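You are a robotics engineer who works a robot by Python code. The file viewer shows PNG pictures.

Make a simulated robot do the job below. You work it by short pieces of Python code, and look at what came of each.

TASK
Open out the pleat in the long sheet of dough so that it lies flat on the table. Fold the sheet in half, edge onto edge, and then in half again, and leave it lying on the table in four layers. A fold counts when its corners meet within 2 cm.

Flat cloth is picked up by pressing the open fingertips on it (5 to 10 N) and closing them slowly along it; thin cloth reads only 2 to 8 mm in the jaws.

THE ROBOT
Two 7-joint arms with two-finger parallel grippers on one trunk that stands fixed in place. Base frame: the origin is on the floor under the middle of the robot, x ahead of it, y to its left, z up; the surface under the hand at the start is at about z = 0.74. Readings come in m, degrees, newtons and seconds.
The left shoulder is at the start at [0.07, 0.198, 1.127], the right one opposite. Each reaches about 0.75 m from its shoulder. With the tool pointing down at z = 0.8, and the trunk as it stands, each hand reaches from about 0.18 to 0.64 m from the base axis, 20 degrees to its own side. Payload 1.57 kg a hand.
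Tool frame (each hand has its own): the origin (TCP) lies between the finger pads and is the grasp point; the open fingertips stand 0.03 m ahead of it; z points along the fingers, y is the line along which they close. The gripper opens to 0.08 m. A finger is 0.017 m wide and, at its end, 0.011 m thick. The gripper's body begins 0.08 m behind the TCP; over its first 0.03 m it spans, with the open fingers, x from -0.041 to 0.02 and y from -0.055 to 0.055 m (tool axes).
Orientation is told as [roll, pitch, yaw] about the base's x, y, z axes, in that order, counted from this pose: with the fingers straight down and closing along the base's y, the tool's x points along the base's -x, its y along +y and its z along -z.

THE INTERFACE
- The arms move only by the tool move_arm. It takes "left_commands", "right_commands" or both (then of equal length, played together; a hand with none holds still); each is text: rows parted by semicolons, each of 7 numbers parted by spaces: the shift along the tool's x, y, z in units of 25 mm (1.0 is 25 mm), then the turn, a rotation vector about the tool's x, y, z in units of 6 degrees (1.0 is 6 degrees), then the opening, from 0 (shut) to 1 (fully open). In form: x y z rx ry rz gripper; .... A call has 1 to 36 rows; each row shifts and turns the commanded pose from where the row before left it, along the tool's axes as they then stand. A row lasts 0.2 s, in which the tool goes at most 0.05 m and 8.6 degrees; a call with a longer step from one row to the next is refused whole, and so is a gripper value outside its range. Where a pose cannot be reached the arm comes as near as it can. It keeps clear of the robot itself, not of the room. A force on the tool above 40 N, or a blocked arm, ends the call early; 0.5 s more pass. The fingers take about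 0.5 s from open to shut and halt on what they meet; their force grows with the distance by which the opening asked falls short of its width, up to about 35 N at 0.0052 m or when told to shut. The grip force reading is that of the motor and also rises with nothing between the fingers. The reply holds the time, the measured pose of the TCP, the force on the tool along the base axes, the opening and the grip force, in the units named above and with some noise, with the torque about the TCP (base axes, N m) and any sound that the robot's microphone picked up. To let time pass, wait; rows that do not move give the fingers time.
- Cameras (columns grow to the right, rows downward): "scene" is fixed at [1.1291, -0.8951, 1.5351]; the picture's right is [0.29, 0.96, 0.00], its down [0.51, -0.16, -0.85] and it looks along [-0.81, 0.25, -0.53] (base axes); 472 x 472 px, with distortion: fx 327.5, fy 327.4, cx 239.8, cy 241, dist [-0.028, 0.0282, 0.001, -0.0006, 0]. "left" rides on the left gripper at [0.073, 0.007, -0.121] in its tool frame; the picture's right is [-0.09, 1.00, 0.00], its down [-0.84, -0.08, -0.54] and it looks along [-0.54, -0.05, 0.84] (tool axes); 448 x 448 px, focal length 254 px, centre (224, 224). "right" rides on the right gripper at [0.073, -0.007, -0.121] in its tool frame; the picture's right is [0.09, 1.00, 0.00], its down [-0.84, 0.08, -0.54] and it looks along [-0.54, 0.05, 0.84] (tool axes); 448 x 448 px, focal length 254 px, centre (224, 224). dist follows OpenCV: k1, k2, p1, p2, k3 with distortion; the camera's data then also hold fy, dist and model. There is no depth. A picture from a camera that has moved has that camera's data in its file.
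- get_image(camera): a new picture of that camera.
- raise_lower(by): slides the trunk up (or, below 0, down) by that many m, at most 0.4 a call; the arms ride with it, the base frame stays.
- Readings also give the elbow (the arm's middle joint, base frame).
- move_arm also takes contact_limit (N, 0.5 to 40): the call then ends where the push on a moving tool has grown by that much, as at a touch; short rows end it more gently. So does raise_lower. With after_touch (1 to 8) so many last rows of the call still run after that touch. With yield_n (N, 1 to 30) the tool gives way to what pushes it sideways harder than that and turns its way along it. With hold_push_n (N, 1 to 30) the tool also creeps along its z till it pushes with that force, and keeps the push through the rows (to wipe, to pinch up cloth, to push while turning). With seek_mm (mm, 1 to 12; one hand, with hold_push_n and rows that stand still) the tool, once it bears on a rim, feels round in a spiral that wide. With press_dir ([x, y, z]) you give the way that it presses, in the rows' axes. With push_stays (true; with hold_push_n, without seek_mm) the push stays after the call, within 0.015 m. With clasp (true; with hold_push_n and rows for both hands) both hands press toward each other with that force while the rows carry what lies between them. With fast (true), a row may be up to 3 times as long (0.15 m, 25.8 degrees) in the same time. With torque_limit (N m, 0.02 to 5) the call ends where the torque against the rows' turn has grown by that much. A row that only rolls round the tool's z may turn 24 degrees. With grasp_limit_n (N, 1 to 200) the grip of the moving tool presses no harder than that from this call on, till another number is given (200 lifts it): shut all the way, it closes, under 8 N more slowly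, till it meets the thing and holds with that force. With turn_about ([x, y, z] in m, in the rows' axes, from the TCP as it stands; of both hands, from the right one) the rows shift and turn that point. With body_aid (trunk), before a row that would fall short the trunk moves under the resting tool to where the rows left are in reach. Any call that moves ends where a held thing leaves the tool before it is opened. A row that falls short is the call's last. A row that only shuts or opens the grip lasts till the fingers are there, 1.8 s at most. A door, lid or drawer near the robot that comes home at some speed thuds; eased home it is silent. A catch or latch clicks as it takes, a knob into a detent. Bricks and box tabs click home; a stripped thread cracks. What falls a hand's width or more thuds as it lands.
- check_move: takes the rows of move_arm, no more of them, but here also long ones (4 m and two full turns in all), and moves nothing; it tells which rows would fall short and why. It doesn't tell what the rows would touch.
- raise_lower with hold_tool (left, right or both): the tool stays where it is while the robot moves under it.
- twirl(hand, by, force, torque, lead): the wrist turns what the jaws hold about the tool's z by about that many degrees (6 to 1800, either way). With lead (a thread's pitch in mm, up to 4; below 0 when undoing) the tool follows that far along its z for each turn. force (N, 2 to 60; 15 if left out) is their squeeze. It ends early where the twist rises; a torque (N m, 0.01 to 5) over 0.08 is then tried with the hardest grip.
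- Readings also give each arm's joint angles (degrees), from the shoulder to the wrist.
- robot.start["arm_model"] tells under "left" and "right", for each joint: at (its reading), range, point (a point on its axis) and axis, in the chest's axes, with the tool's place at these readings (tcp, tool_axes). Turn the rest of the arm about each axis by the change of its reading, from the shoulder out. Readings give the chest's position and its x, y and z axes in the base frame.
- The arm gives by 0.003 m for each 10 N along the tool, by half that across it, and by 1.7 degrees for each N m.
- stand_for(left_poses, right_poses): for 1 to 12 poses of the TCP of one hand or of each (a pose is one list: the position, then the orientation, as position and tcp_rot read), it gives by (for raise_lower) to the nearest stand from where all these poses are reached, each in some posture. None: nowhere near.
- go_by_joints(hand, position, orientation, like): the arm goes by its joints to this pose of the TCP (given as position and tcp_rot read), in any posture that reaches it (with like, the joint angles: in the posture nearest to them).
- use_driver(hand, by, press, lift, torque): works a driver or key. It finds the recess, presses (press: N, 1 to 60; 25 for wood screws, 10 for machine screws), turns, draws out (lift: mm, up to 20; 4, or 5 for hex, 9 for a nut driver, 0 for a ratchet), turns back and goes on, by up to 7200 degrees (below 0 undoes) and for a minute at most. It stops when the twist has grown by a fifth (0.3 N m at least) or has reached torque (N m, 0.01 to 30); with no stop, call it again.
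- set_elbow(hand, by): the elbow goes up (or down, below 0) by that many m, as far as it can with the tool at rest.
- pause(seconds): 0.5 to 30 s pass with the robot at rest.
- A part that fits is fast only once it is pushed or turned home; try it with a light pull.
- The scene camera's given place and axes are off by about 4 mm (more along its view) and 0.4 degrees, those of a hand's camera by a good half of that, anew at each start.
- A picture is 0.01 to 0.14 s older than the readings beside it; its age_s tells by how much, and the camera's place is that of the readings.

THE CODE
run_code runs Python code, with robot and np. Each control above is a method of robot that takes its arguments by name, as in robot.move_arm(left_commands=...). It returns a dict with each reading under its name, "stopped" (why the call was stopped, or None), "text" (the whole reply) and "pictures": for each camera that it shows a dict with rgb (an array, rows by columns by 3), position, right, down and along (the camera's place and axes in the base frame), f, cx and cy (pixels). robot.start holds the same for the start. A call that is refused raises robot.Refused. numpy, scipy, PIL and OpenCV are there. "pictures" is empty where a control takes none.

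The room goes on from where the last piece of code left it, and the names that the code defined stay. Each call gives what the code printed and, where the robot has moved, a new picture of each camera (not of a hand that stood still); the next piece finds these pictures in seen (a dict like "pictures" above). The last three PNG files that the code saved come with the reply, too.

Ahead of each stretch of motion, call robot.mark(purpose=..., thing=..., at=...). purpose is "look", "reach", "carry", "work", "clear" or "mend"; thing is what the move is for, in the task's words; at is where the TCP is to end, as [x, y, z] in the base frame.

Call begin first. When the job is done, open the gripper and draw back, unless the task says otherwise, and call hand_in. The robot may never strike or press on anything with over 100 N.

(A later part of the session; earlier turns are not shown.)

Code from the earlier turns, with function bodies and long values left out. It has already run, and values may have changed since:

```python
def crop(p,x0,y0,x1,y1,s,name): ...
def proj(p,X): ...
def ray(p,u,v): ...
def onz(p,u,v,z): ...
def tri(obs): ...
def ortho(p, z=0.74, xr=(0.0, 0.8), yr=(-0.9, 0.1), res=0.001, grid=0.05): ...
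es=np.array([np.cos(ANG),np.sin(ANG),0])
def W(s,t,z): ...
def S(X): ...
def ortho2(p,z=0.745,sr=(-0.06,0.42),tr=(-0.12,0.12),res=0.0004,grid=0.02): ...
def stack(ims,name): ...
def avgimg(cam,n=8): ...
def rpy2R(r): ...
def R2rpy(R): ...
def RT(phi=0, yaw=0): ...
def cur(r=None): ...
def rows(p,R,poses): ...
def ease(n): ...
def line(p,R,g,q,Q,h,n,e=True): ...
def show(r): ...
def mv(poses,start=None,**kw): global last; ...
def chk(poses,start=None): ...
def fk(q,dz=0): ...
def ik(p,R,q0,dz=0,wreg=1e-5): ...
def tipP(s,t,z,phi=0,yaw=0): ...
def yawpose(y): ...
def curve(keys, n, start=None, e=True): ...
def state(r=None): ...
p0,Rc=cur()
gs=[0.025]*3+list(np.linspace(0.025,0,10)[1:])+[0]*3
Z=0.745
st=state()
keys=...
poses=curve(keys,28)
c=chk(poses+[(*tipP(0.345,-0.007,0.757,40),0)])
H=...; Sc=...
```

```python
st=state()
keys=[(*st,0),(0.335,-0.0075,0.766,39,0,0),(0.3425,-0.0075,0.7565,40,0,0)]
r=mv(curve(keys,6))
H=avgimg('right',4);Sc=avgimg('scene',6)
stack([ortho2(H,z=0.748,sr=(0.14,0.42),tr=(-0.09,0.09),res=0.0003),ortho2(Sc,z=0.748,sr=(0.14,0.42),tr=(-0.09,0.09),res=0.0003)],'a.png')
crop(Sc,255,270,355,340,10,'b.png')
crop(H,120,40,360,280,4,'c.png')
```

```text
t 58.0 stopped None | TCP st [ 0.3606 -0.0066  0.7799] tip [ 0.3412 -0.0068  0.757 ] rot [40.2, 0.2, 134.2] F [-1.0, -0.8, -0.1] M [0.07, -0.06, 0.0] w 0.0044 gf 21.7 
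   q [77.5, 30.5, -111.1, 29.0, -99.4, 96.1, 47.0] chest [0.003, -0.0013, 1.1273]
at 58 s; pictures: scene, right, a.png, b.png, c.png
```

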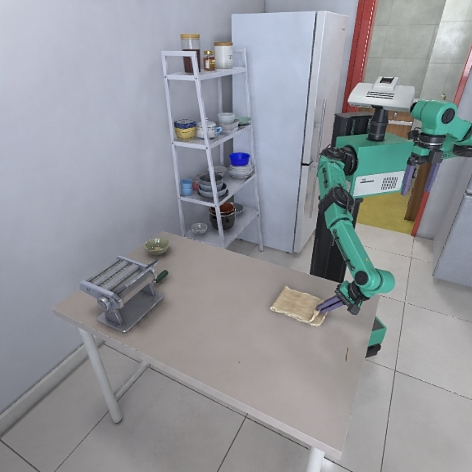

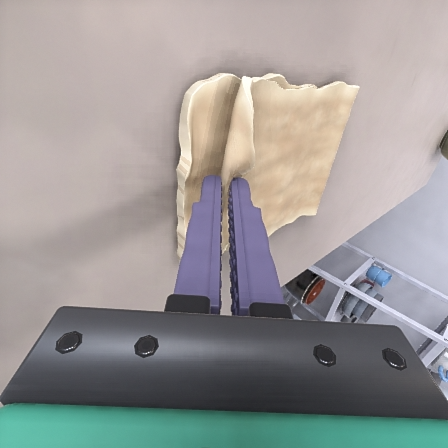

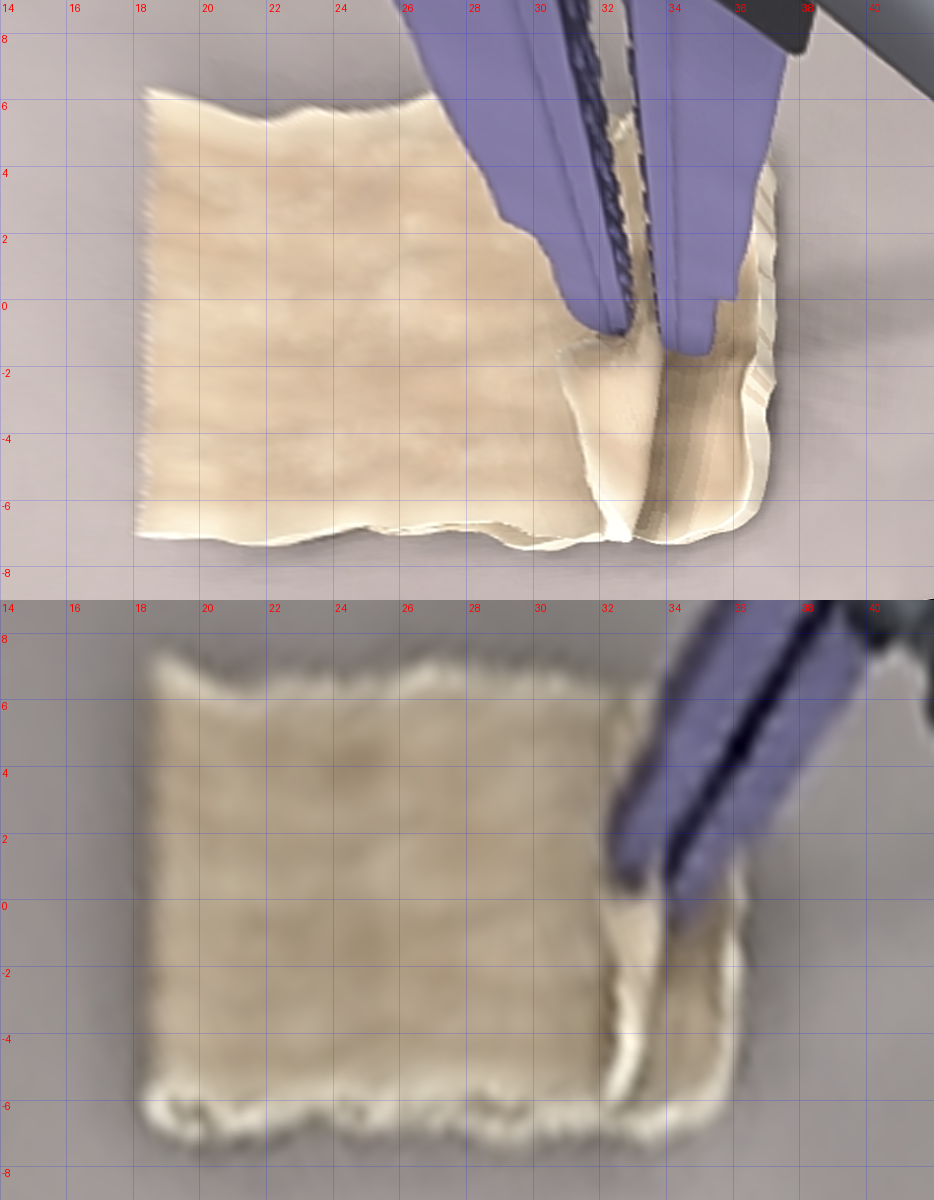

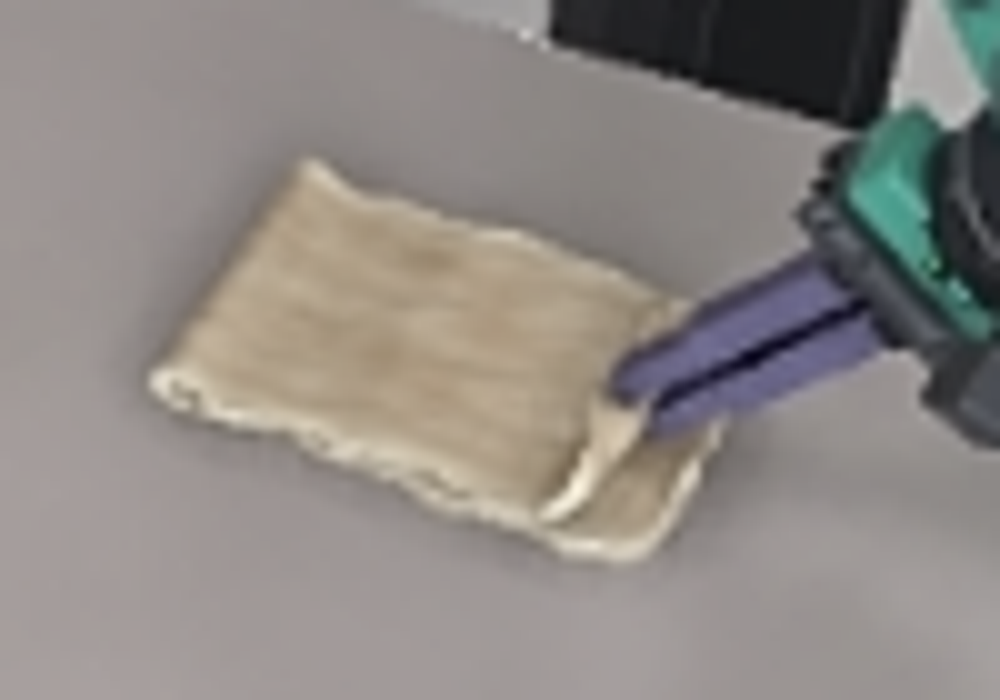

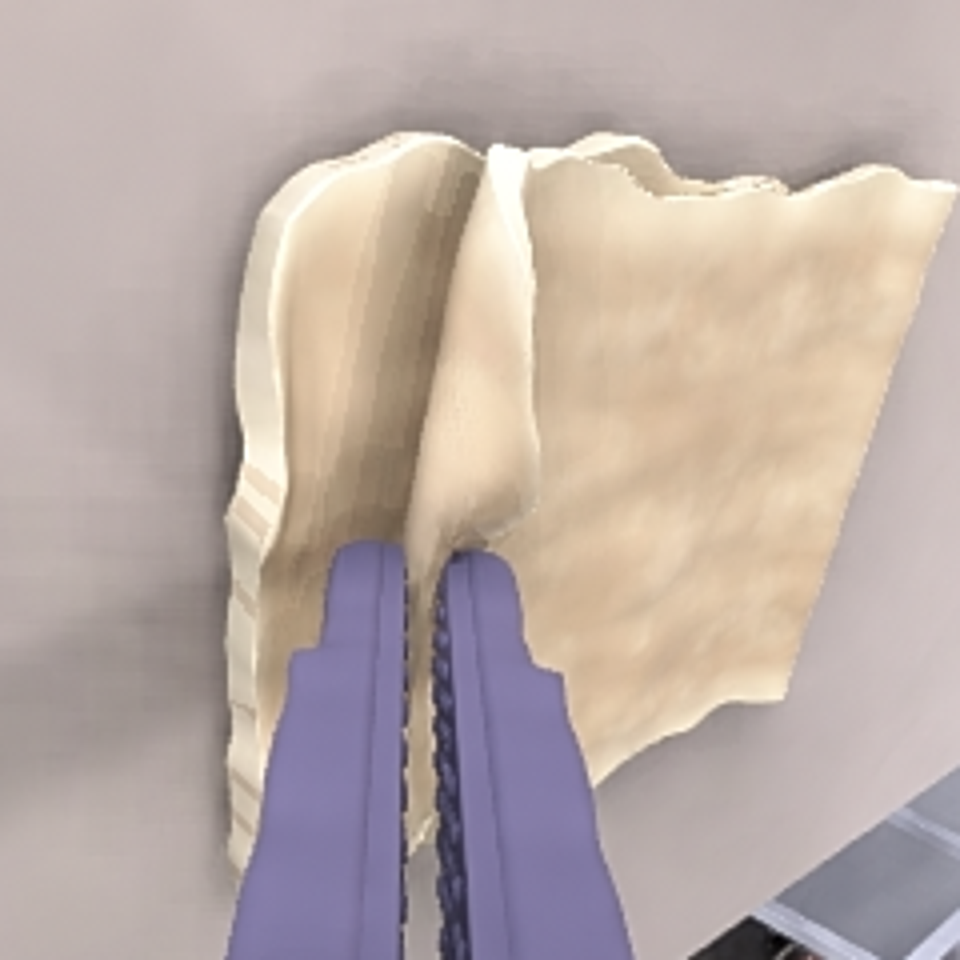

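```python
st=state()
poses=curve([(*st,0),(0.351,-0.007,0.757,38,0,0)],4)
rel=[(*tipP(0.351,-0.007,0.757,38),0.004),(*tipP(0.3485,-0.007,0.759,38),0.012),(*tipP(0.345,-0.007,0.762,37),0.02)]
rel+=curve([(0.345,-0.007,0.762,37,0,0.02),(0.351,-0.007,0.771,28,0,0.032),(0.352,-0.007,0.778,12,0,0.045),(0.352,-0.007,0.779,0,0,0.05)],9)
c=chk(poses+rel)
if 'every row' in c['text']:
    r=mv(poses)
    robot.mark(purpose='clear',thing='round end of the sheet of dough',at=[float(x) for x in tipP(0.352,-0.007,0.779,0)[0]])
    r=mv(rel)
    H=avgimg('right',4);Sc=avgimg('scene',8)
    stack([ortho2(H,z=0.748,sr=(0.14,0.42),tr=(-0.09,0.09),res=0.0003),ortho2(Sc,z=0.748,sr=(0.14,0.42),tr=(-0.09,0.09),res=0.0003)],'a.png')
    crop(Sc,255,270,355,340,10,'b.png')
    crop(H,120,40,360,280,4,'c.png')
```

```text
every row is in reach
t 59.1 stopped None | TCP st [ 0.3687 -0.0074  0.7793] tip [ 0.35   -0.0072  0.7559] rot [38.6, -0.3, 133.8] F [0.2, 0.6, 0.1] M [0.04, -0.06, 0.01] w 0.0044 gf 21.0 
   q [77.3, 29.2, -110.1, 26.4, -98.6, 95.7, 45.7] chest [0.0031, -0.0012, 1.1273]
t 62.4 stopped None | TCP st [ 0.3522 -0.0079  0.8098] tip [ 0.3523 -0.008   0.7798] rot [-0.3, 0.2, 134.2] F [-0.7, 0.0, 0.2] M [0.0, -0.01, -0.02] w 0.0494 gf 0.0 
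   q [81.7, 71.6, -100.0, 72.5, -87.1, 71.7, 46.4] chest [0.0034, -0.0021, 1.1278]
at 62 s; pictures: scene, right, a.png, b.png, c.png
```

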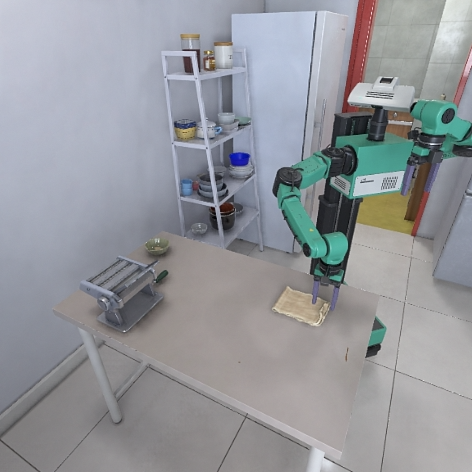

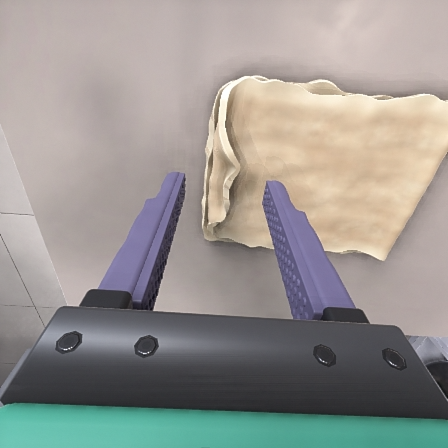

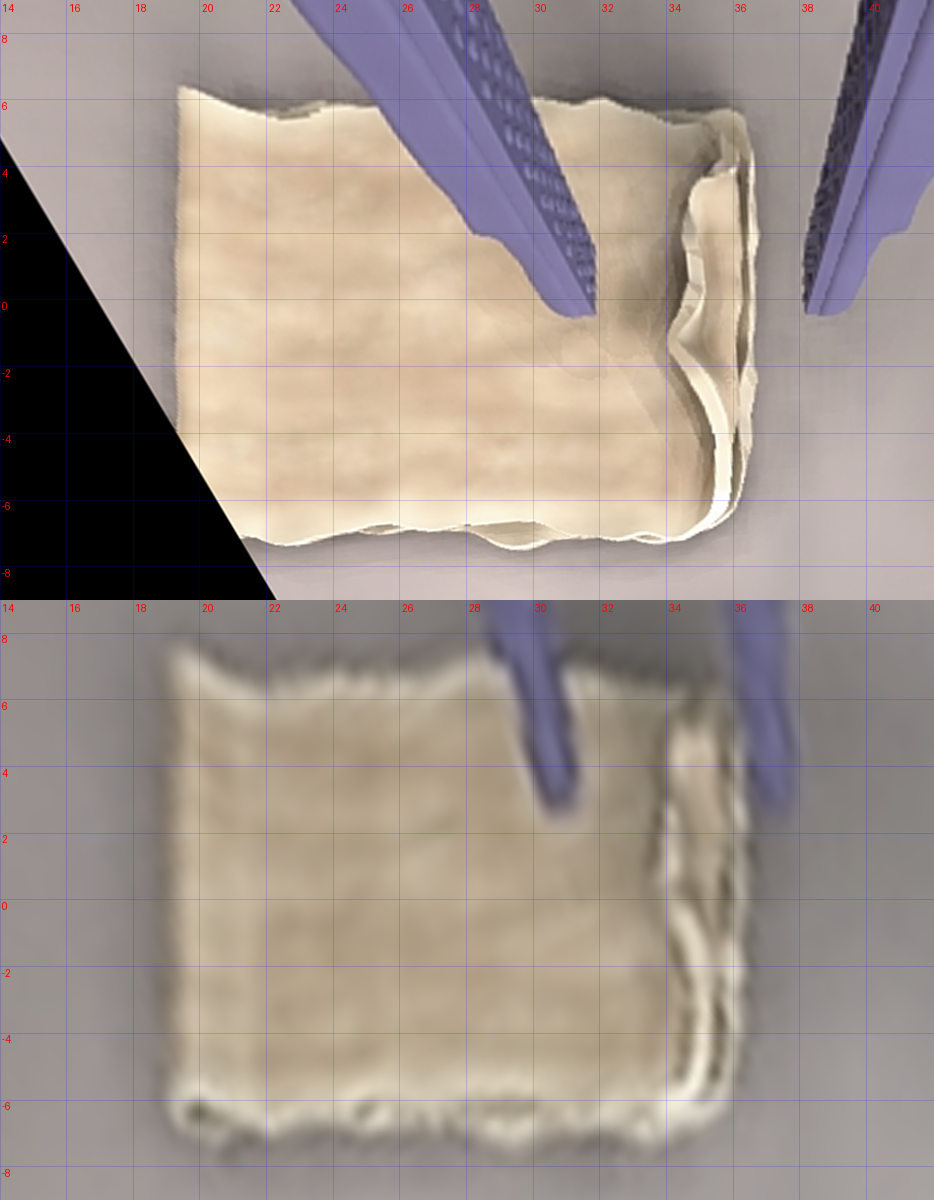

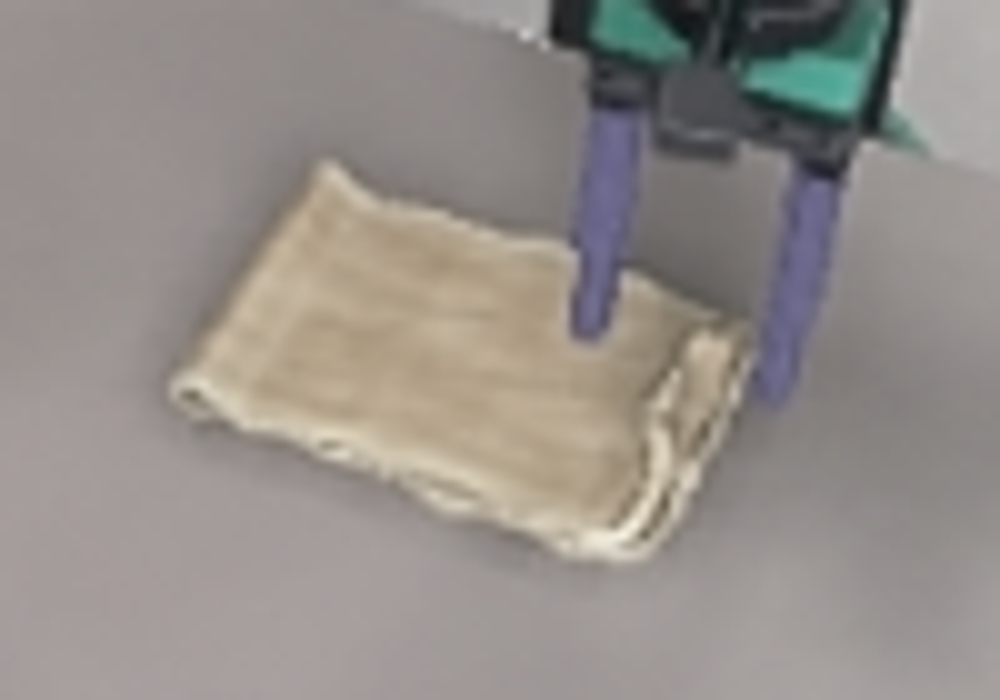

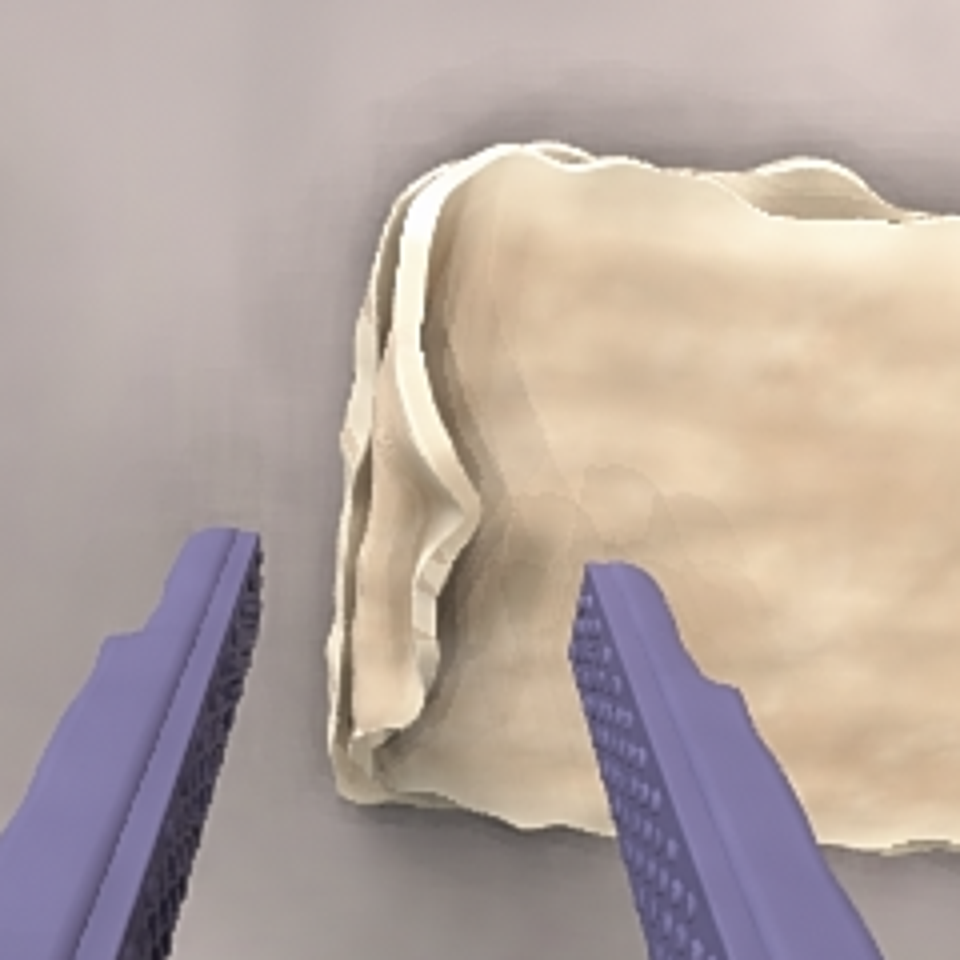

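```python
st=state()
robot.mark(purpose='work',thing='curled tip of the sheet of dough',at=[float(x) for x in tipP(0.395,0.003,0.753)[0]])
keys=[(*st,0.05),(0.353,0.0,0.762,0,0,0.05),(0.358,0.003,0.7535,0,0,0.05),(0.372,0.003,0.753,0,0,0.05),(0.392,0.003,0.753,0,0,0.05)]
r=mv(curve(keys,16))
def look(z=0.748,sr=(0.14,0.42),box=(120,40,360,280)):
    global H,Sc
    H=avgimg('right',4);Sc=avgimg('scene',8)
    stack([ortho2(H,z=z,sr=sr,tr=(-0.09,0.09),res=0.0003),ortho2(Sc,z=z,sr=sr,tr=(-0.09,0.09),res=0.0003)],'a.png')
    crop(Sc,255,270,355,340,10,'b.png')
    crop(H,*box,4,'c.png')
look()
```

```text
t 65.9 stopped None | TCP st [0.3915 0.0045 0.7832] tip [0.3916 0.0047 0.7532] rot [-0.1, -0.4, 134.1] F [-1.1, -0.7, 0.8] M [0.01, 0.0, -0.01] w 0.0499 gf 0.9 
   q [78.4, 63.3, -100.1, 67.9, -86.9, 69.2, 50.3] chest [0.0036, -0.002, 1.1278]
at 66 s; pictures: scene, right, a.png, b.png, c.png
```

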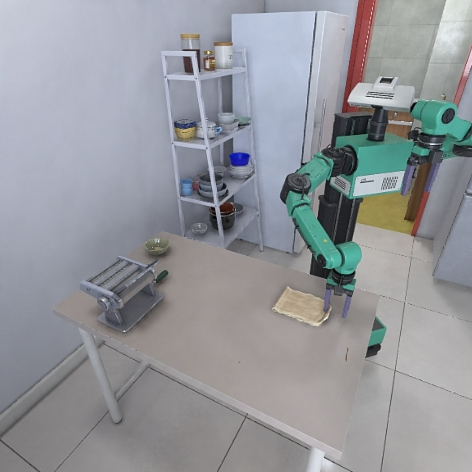

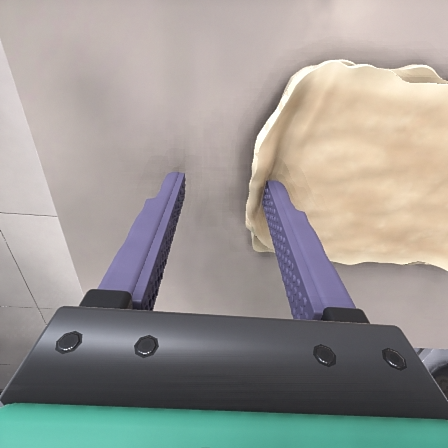

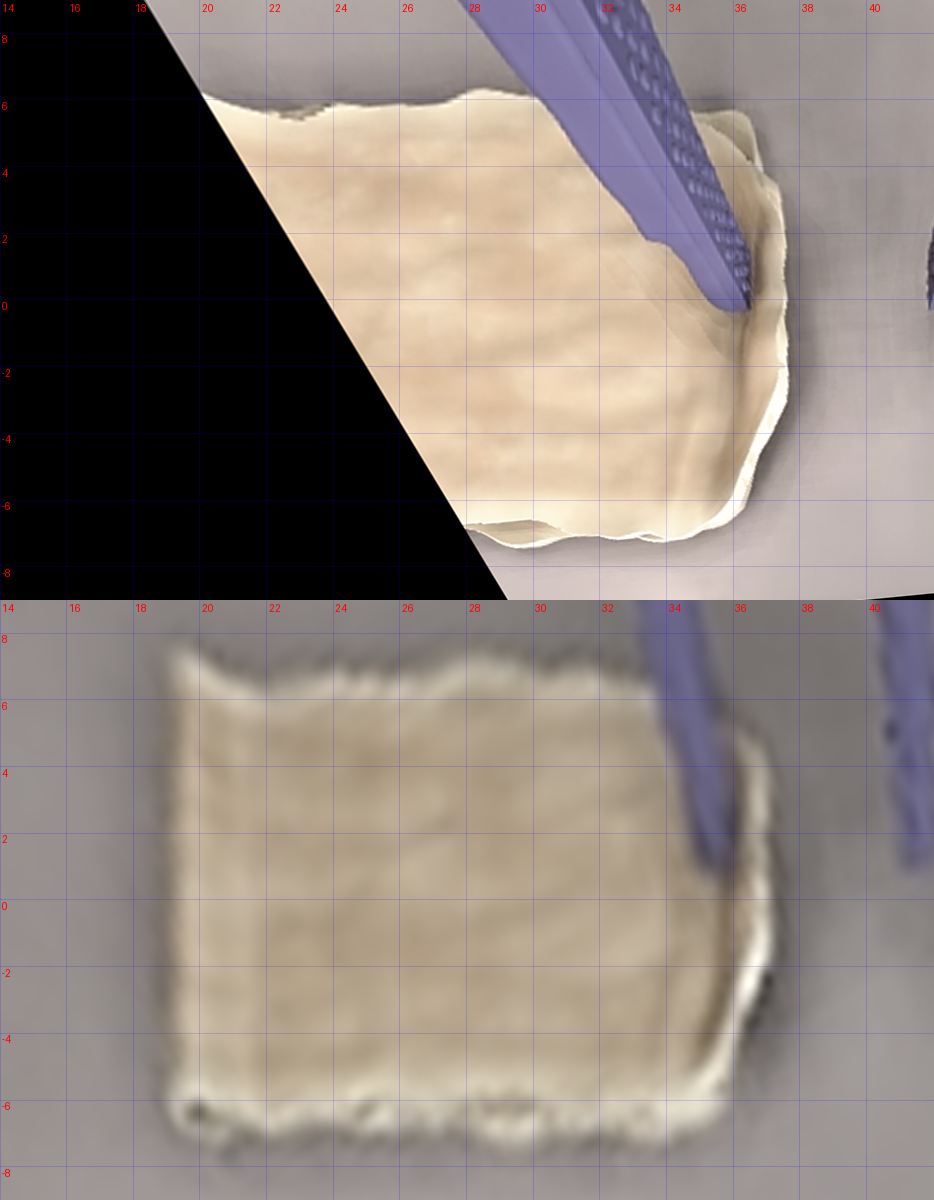

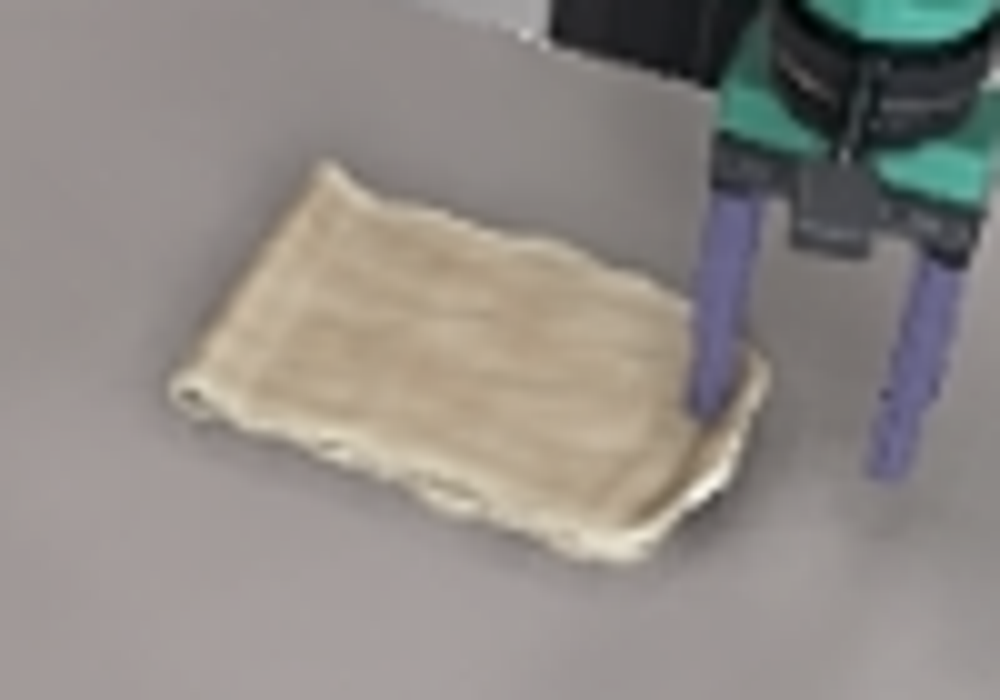

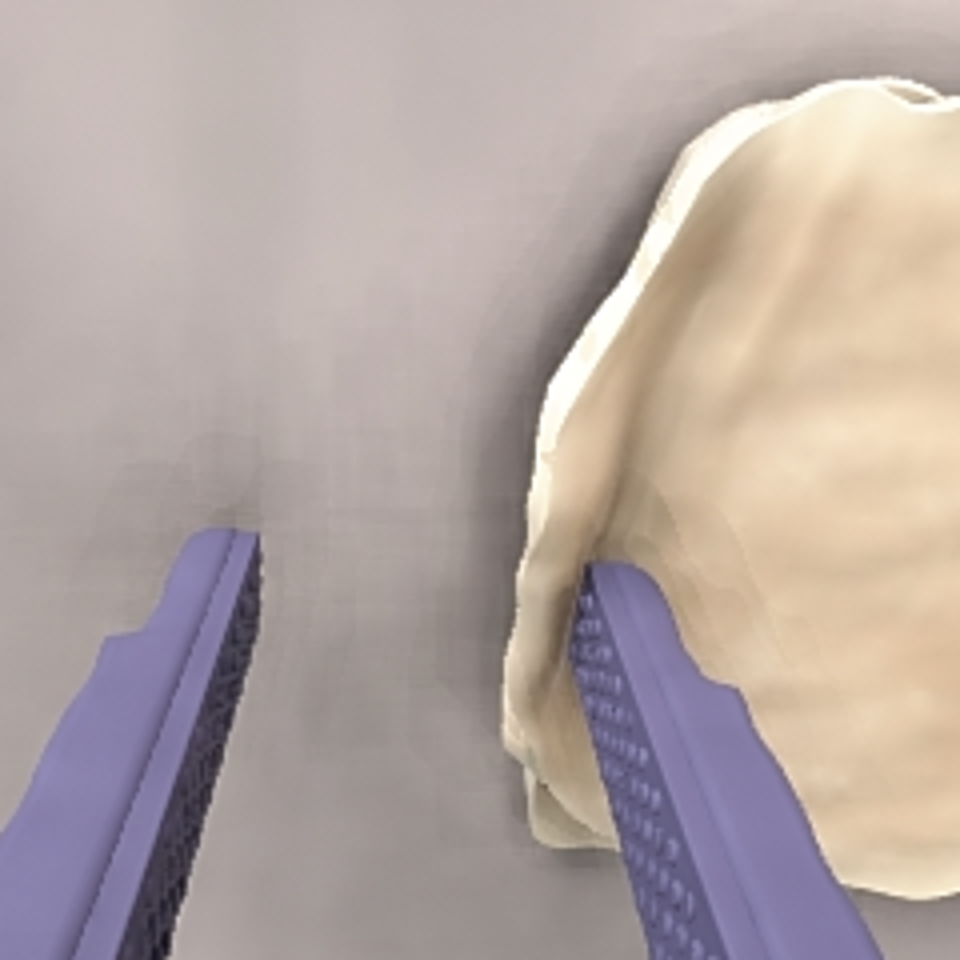

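```python
st=state()
robot.mark(purpose='work',thing='curled tip of the sheet of dough',at=[float(x) for x in tipP(0.402,-0.002,0.748)[0]])
keys=[(*st,0.05),(0.399,0.0,0.7545,0,0,0.05),(0.402,-0.002,0.752,0,0,0.05),(0.402,-0.002,0.7475,0,0,0.05)]
poses=curve(keys,7); poses.append(poses[-1])
r=mv(poses)
st=state()
robot.mark(purpose='reach',thing='folded edge of the sheet of dough',at=[float(x) for x in tipP(0.205,-0.006,0.748)[0]])
keys=[(*st,0.05),(0.400,-0.002,0.768,0,0,0.05),(0.37,-0.004,0.795,0,0,0.05),(0.30,-0.006,0.805,0,0,0.048),(0.24,-0.006,0.795,0,0,0.046)]
r=mv(curve(keys,12))
look(box=(40,40,300,270))
```

```text
t 67.7 stopped None | TCP st [ 0.4039 -0.0022  0.7783] tip [ 0.4039 -0.0025  0.7483] rot [0.1, 0.6, 133.8] F [0.5, -0.4, 1.3] M [-0.03, 0.01, -0.03] w 0.0497 gf 0.2 
   q [77.6, 59.9, -99.9, 63.8, -87.0, 68.4, 50.1] chest [0.0036, -0.0017, 1.1278]
t 70.7 stopped None | TCP st [ 0.2367 -0.0063  0.8236] tip [ 0.2366 -0.0061  0.7936] rot [0.2, -0.4, 134.0] F [-0.2, -1.2, -0.5] M [0.02, -0.06, -0.02] w 0.0465 gf 0.1 
   q [79.6, 91.2, -97.6, 80.3, -86.7, 72.7, 34.6] chest [0.0031, -0.0022, 1.1278]
at 71 s; pictures: scene, right, a.png, b.png, c.png
```

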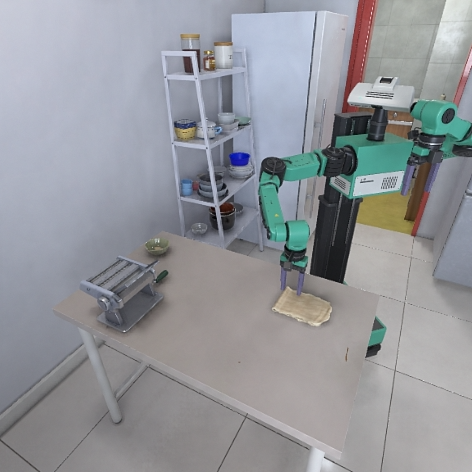

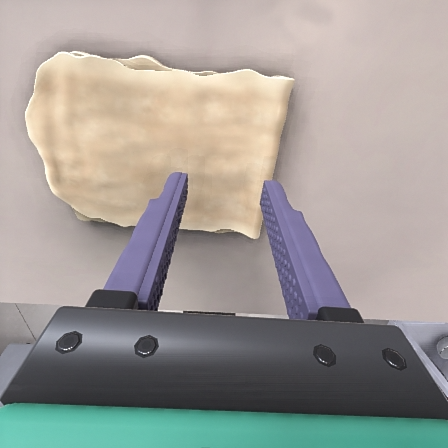

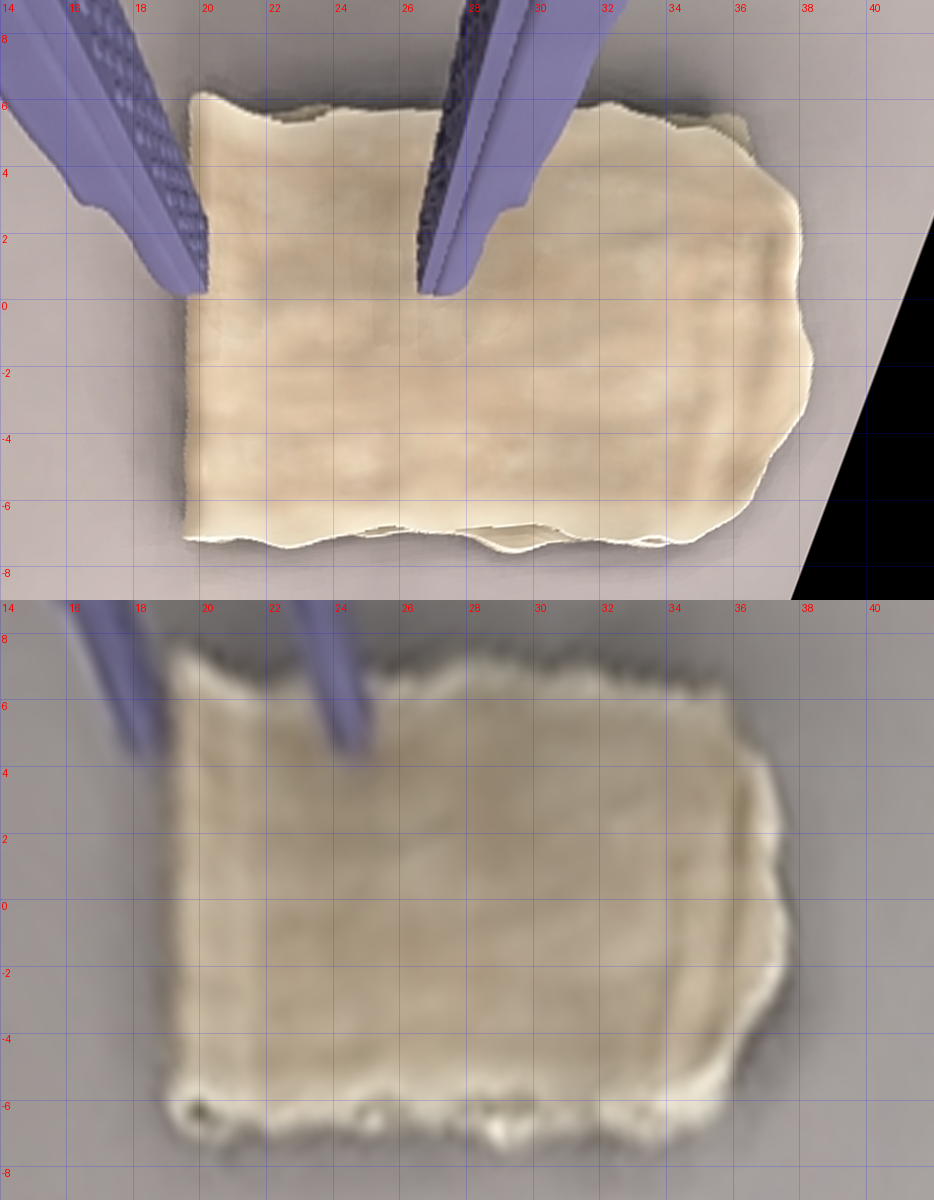

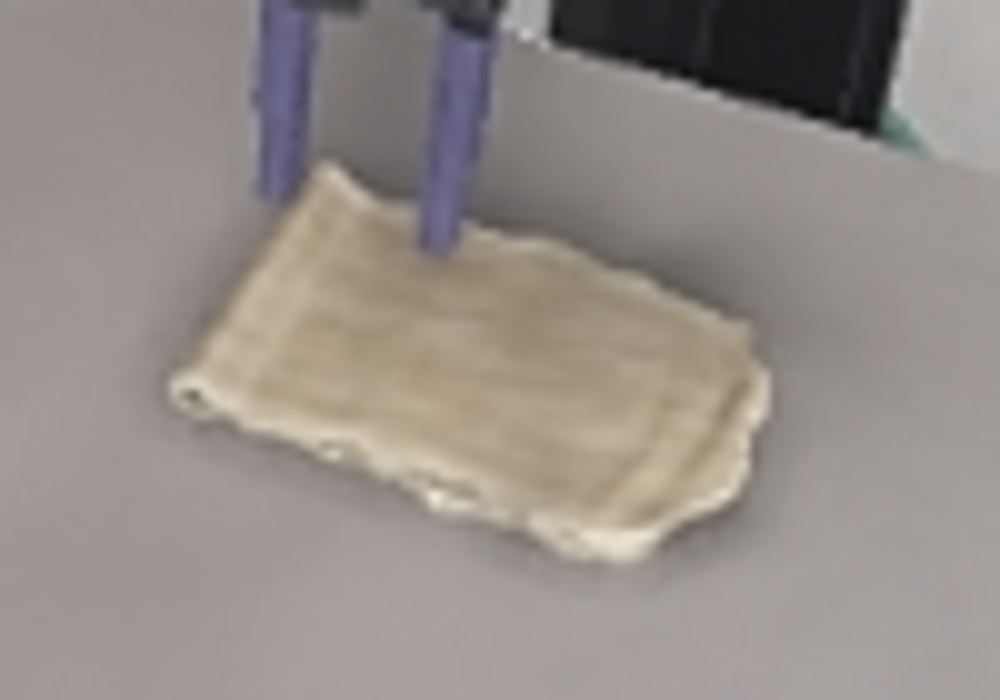

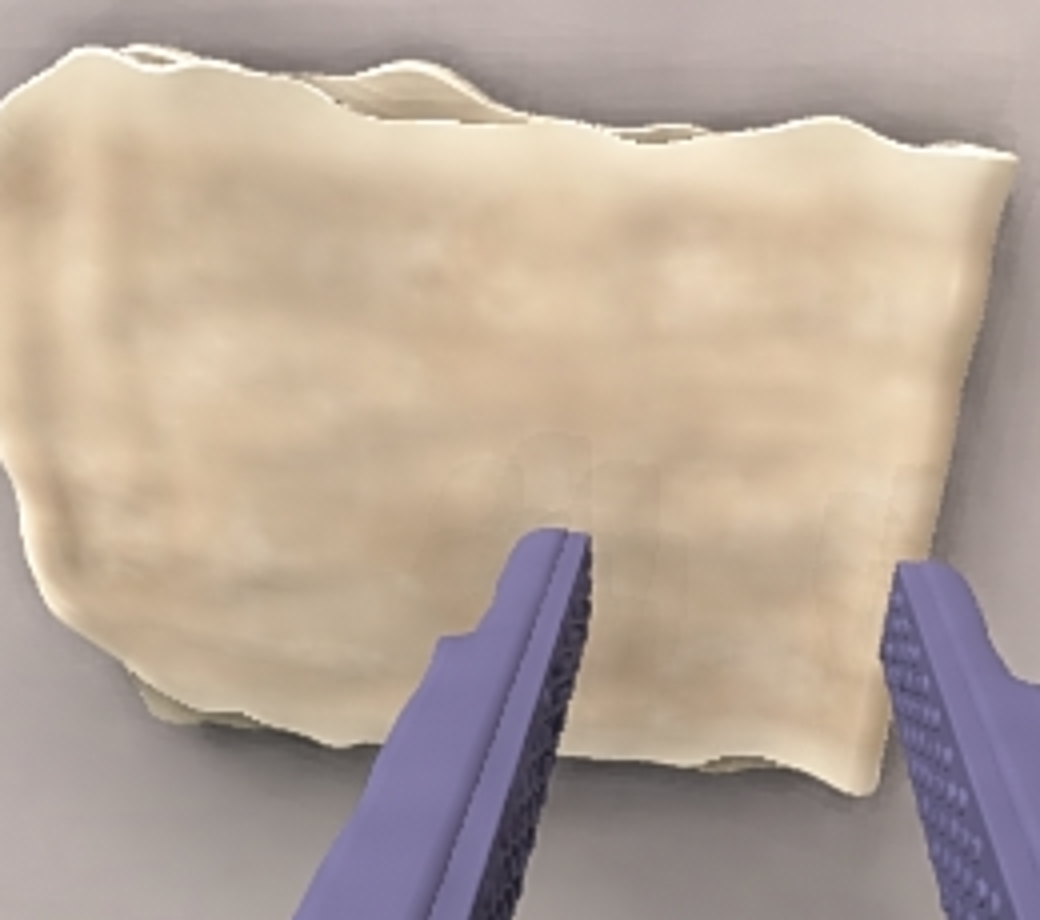

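```python
st=state()
robot.mark(purpose='reach',thing='folded edge of the sheet of dough',at=[float(x) for x in tipP(0.204,-0.006,0.746,-10)[0]])
keys=[(*st,0.046),(0.212,-0.006,0.778,-7,0,0.032),(0.2045,-0.006,0.765,-10,0,0.028),(0.2045,-0.006,0.757,-10,0,0.028)]
r=mv(curve(keys,8))
H=avgimg('right',4)
crop(H,120,40,360,280,4,'c.png')
st=state()
print(st)
```

```text
t 73.3 stopped None | TCP st [ 0.2006 -0.0063  0.7857] tip [ 0.206  -0.0064  0.7562] rot [-10.4, 0.1, 134.1] F [0.3, -0.1, 0.3] M [-0.01, 0.02, -0.03] w 0.0283 gf 0.1 
   q [75.4, 97.6, -105.7, 77.2, -69.3, 57.4, 17.0] chest [0.002, -0.0026, 1.1232]
[np.float64(0.20602143264116757), np.float64(-0.006370742223257439), np.float64(0.7561929008175375), np.float64(-10.400168845386927), 0]
at 73 s; pictures: scene, right, c.png
```

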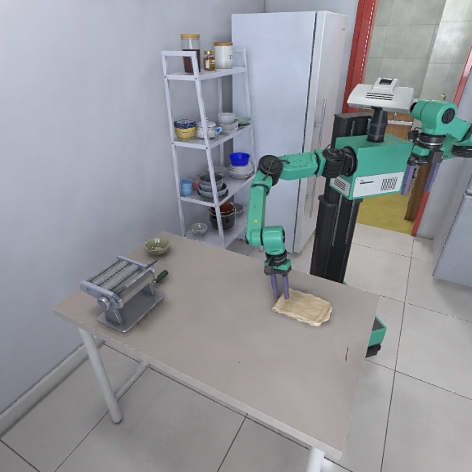

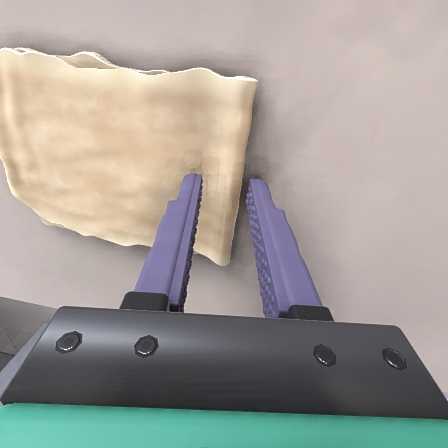

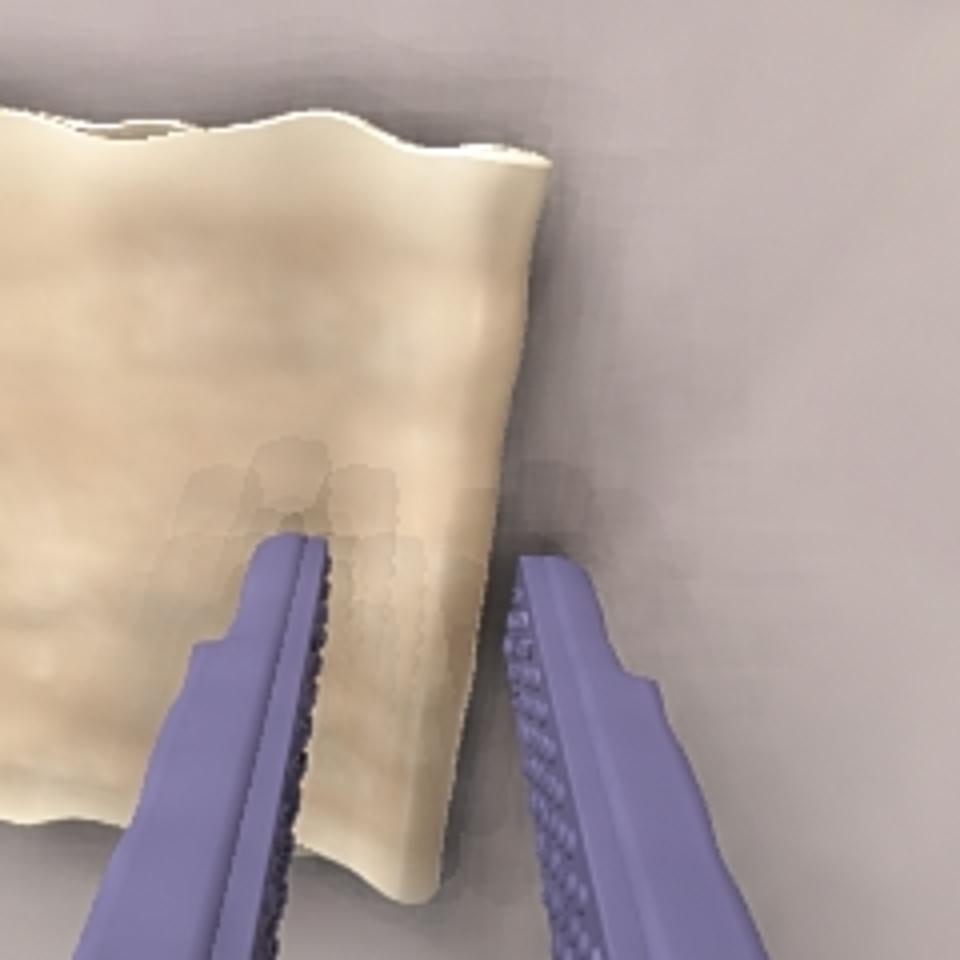

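```python
p0,Rc=cur()
r=mv(line(p0,Rc,0.028,p0-[0,0,0.016],Rc,0.028,8,False),contact_limit=3)
st=state(); print(np.round(st,4))
H=avgimg('right',3); crop(H,120,40,360,280,4,'a.png')
ph=np.radians(st[3]); s_in=st[0]+0.014*np.cos(ph); z_in=st[2]-0.014*np.sin(ph)
print('inner',s_in,z_in,'outer z',st[2]+0.014*np.sin(ph))
```

```text
t 75.5 stopped stopped in row 8 (right hand): the force on the tool changed by as much as was asked; the commanded pose now lies on the row's line, as far along as the tool got | TCP st [ 0.2006 -0.0066  0.7737] tip [ 0.206  -0.0067  0.7442] rot [-10.4, 0.1, 134.1] F [1.0, -0.1, 0.7] M [0.02, -0.03, 0.01] w 0.0284 gf 0.3 
   q [74.2, 96.3, -107.1, 75.9, -67.5, 55.2, 15.8] chest [0.0019, -0.0023, 1.1232]
[ 2.06000e-01 -6.70000e-03  7.44200e-01 -1.04002e+01  0.00000e+00]
inner 0.2197963620708449 0.7467202094299584 outer z 0.7416655922051169
at 75 s; pictures: scene, right, a.png
```

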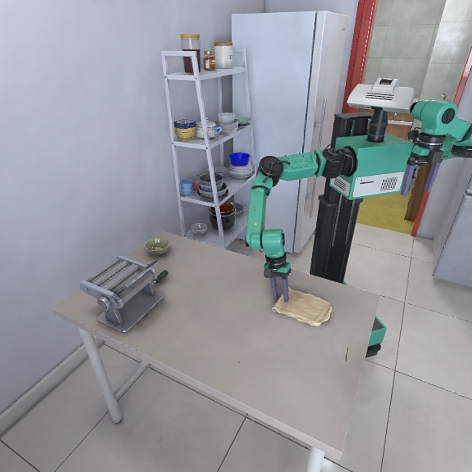

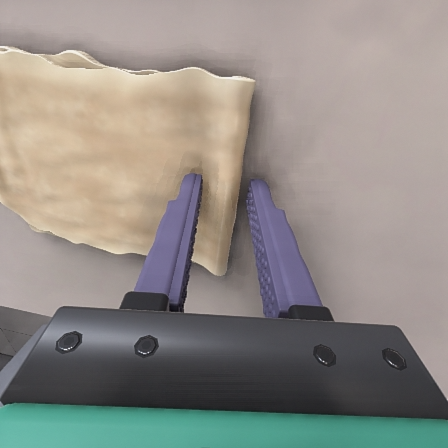

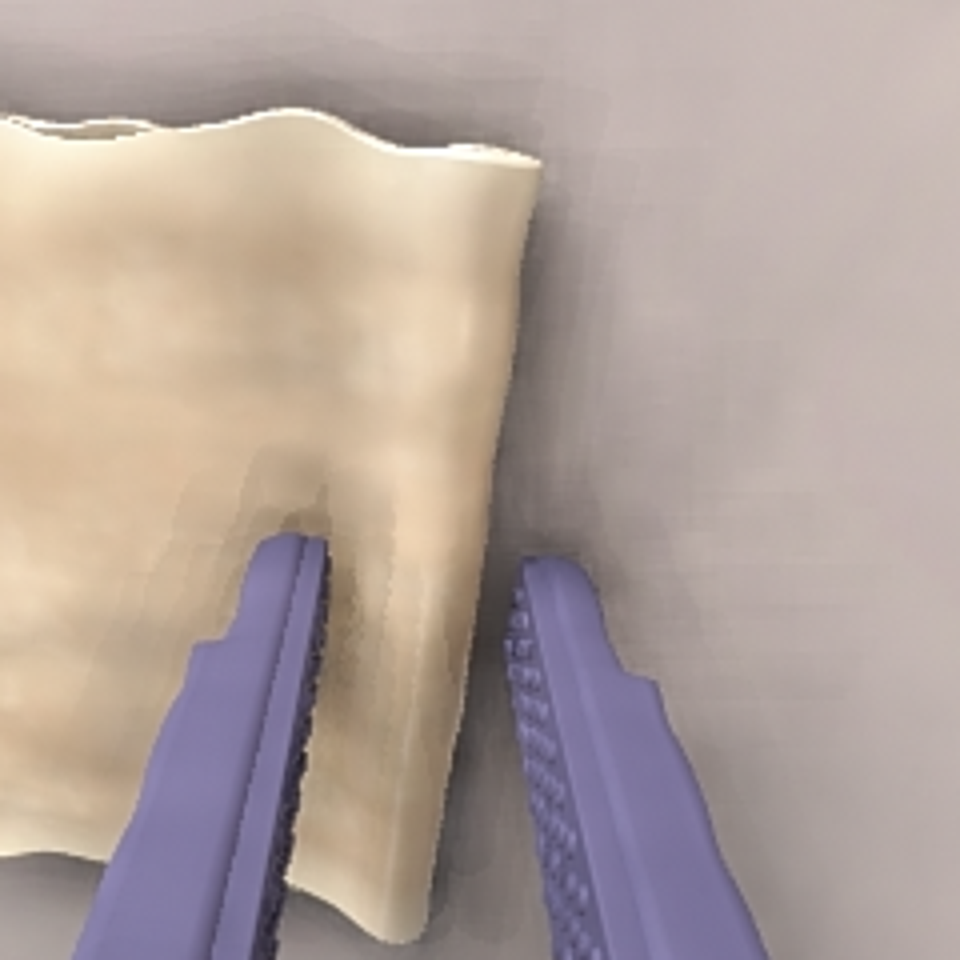

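```python
gs=[0.028]*2+list(np.linspace(0.028,0,12)[1:])+[0]*3
poses=[]
for g in gs:
    ge=max(g,0.008); k=(0.028-ge)/0.020
    ph=-10.4+8.4*np.clip((k-0.45)/0.55,0,1)
    si=s_in-0.006*k
    poses.append((*tipP(si-ge/2*np.cos(np.radians(ph)),-0.0067,z_in+ge/2*np.sin(np.radians(ph)),ph),g))
r=mv(poses,hold_push_n=6,grasp_limit_n=20)
look(box=(40,30,320,290))
```

```text
t 78.8 stopped None | TCP st [ 0.21   -0.0051  0.7755] tip [ 0.211  -0.0052  0.7455] rot [-1.9, 0.1, 133.9] F [-0.2, 0.0, 4.8] M [0.06, -0.01, 0.02] w 0.0052 gf 22.1 
   q [74.8, 92.2, -103.2, 76.7, -80.5, 61.6, 27.9] chest [0.002, -0.0012, 1.123]
at 79 s; pictures: scene, right, a.png, b.png, c.png
```

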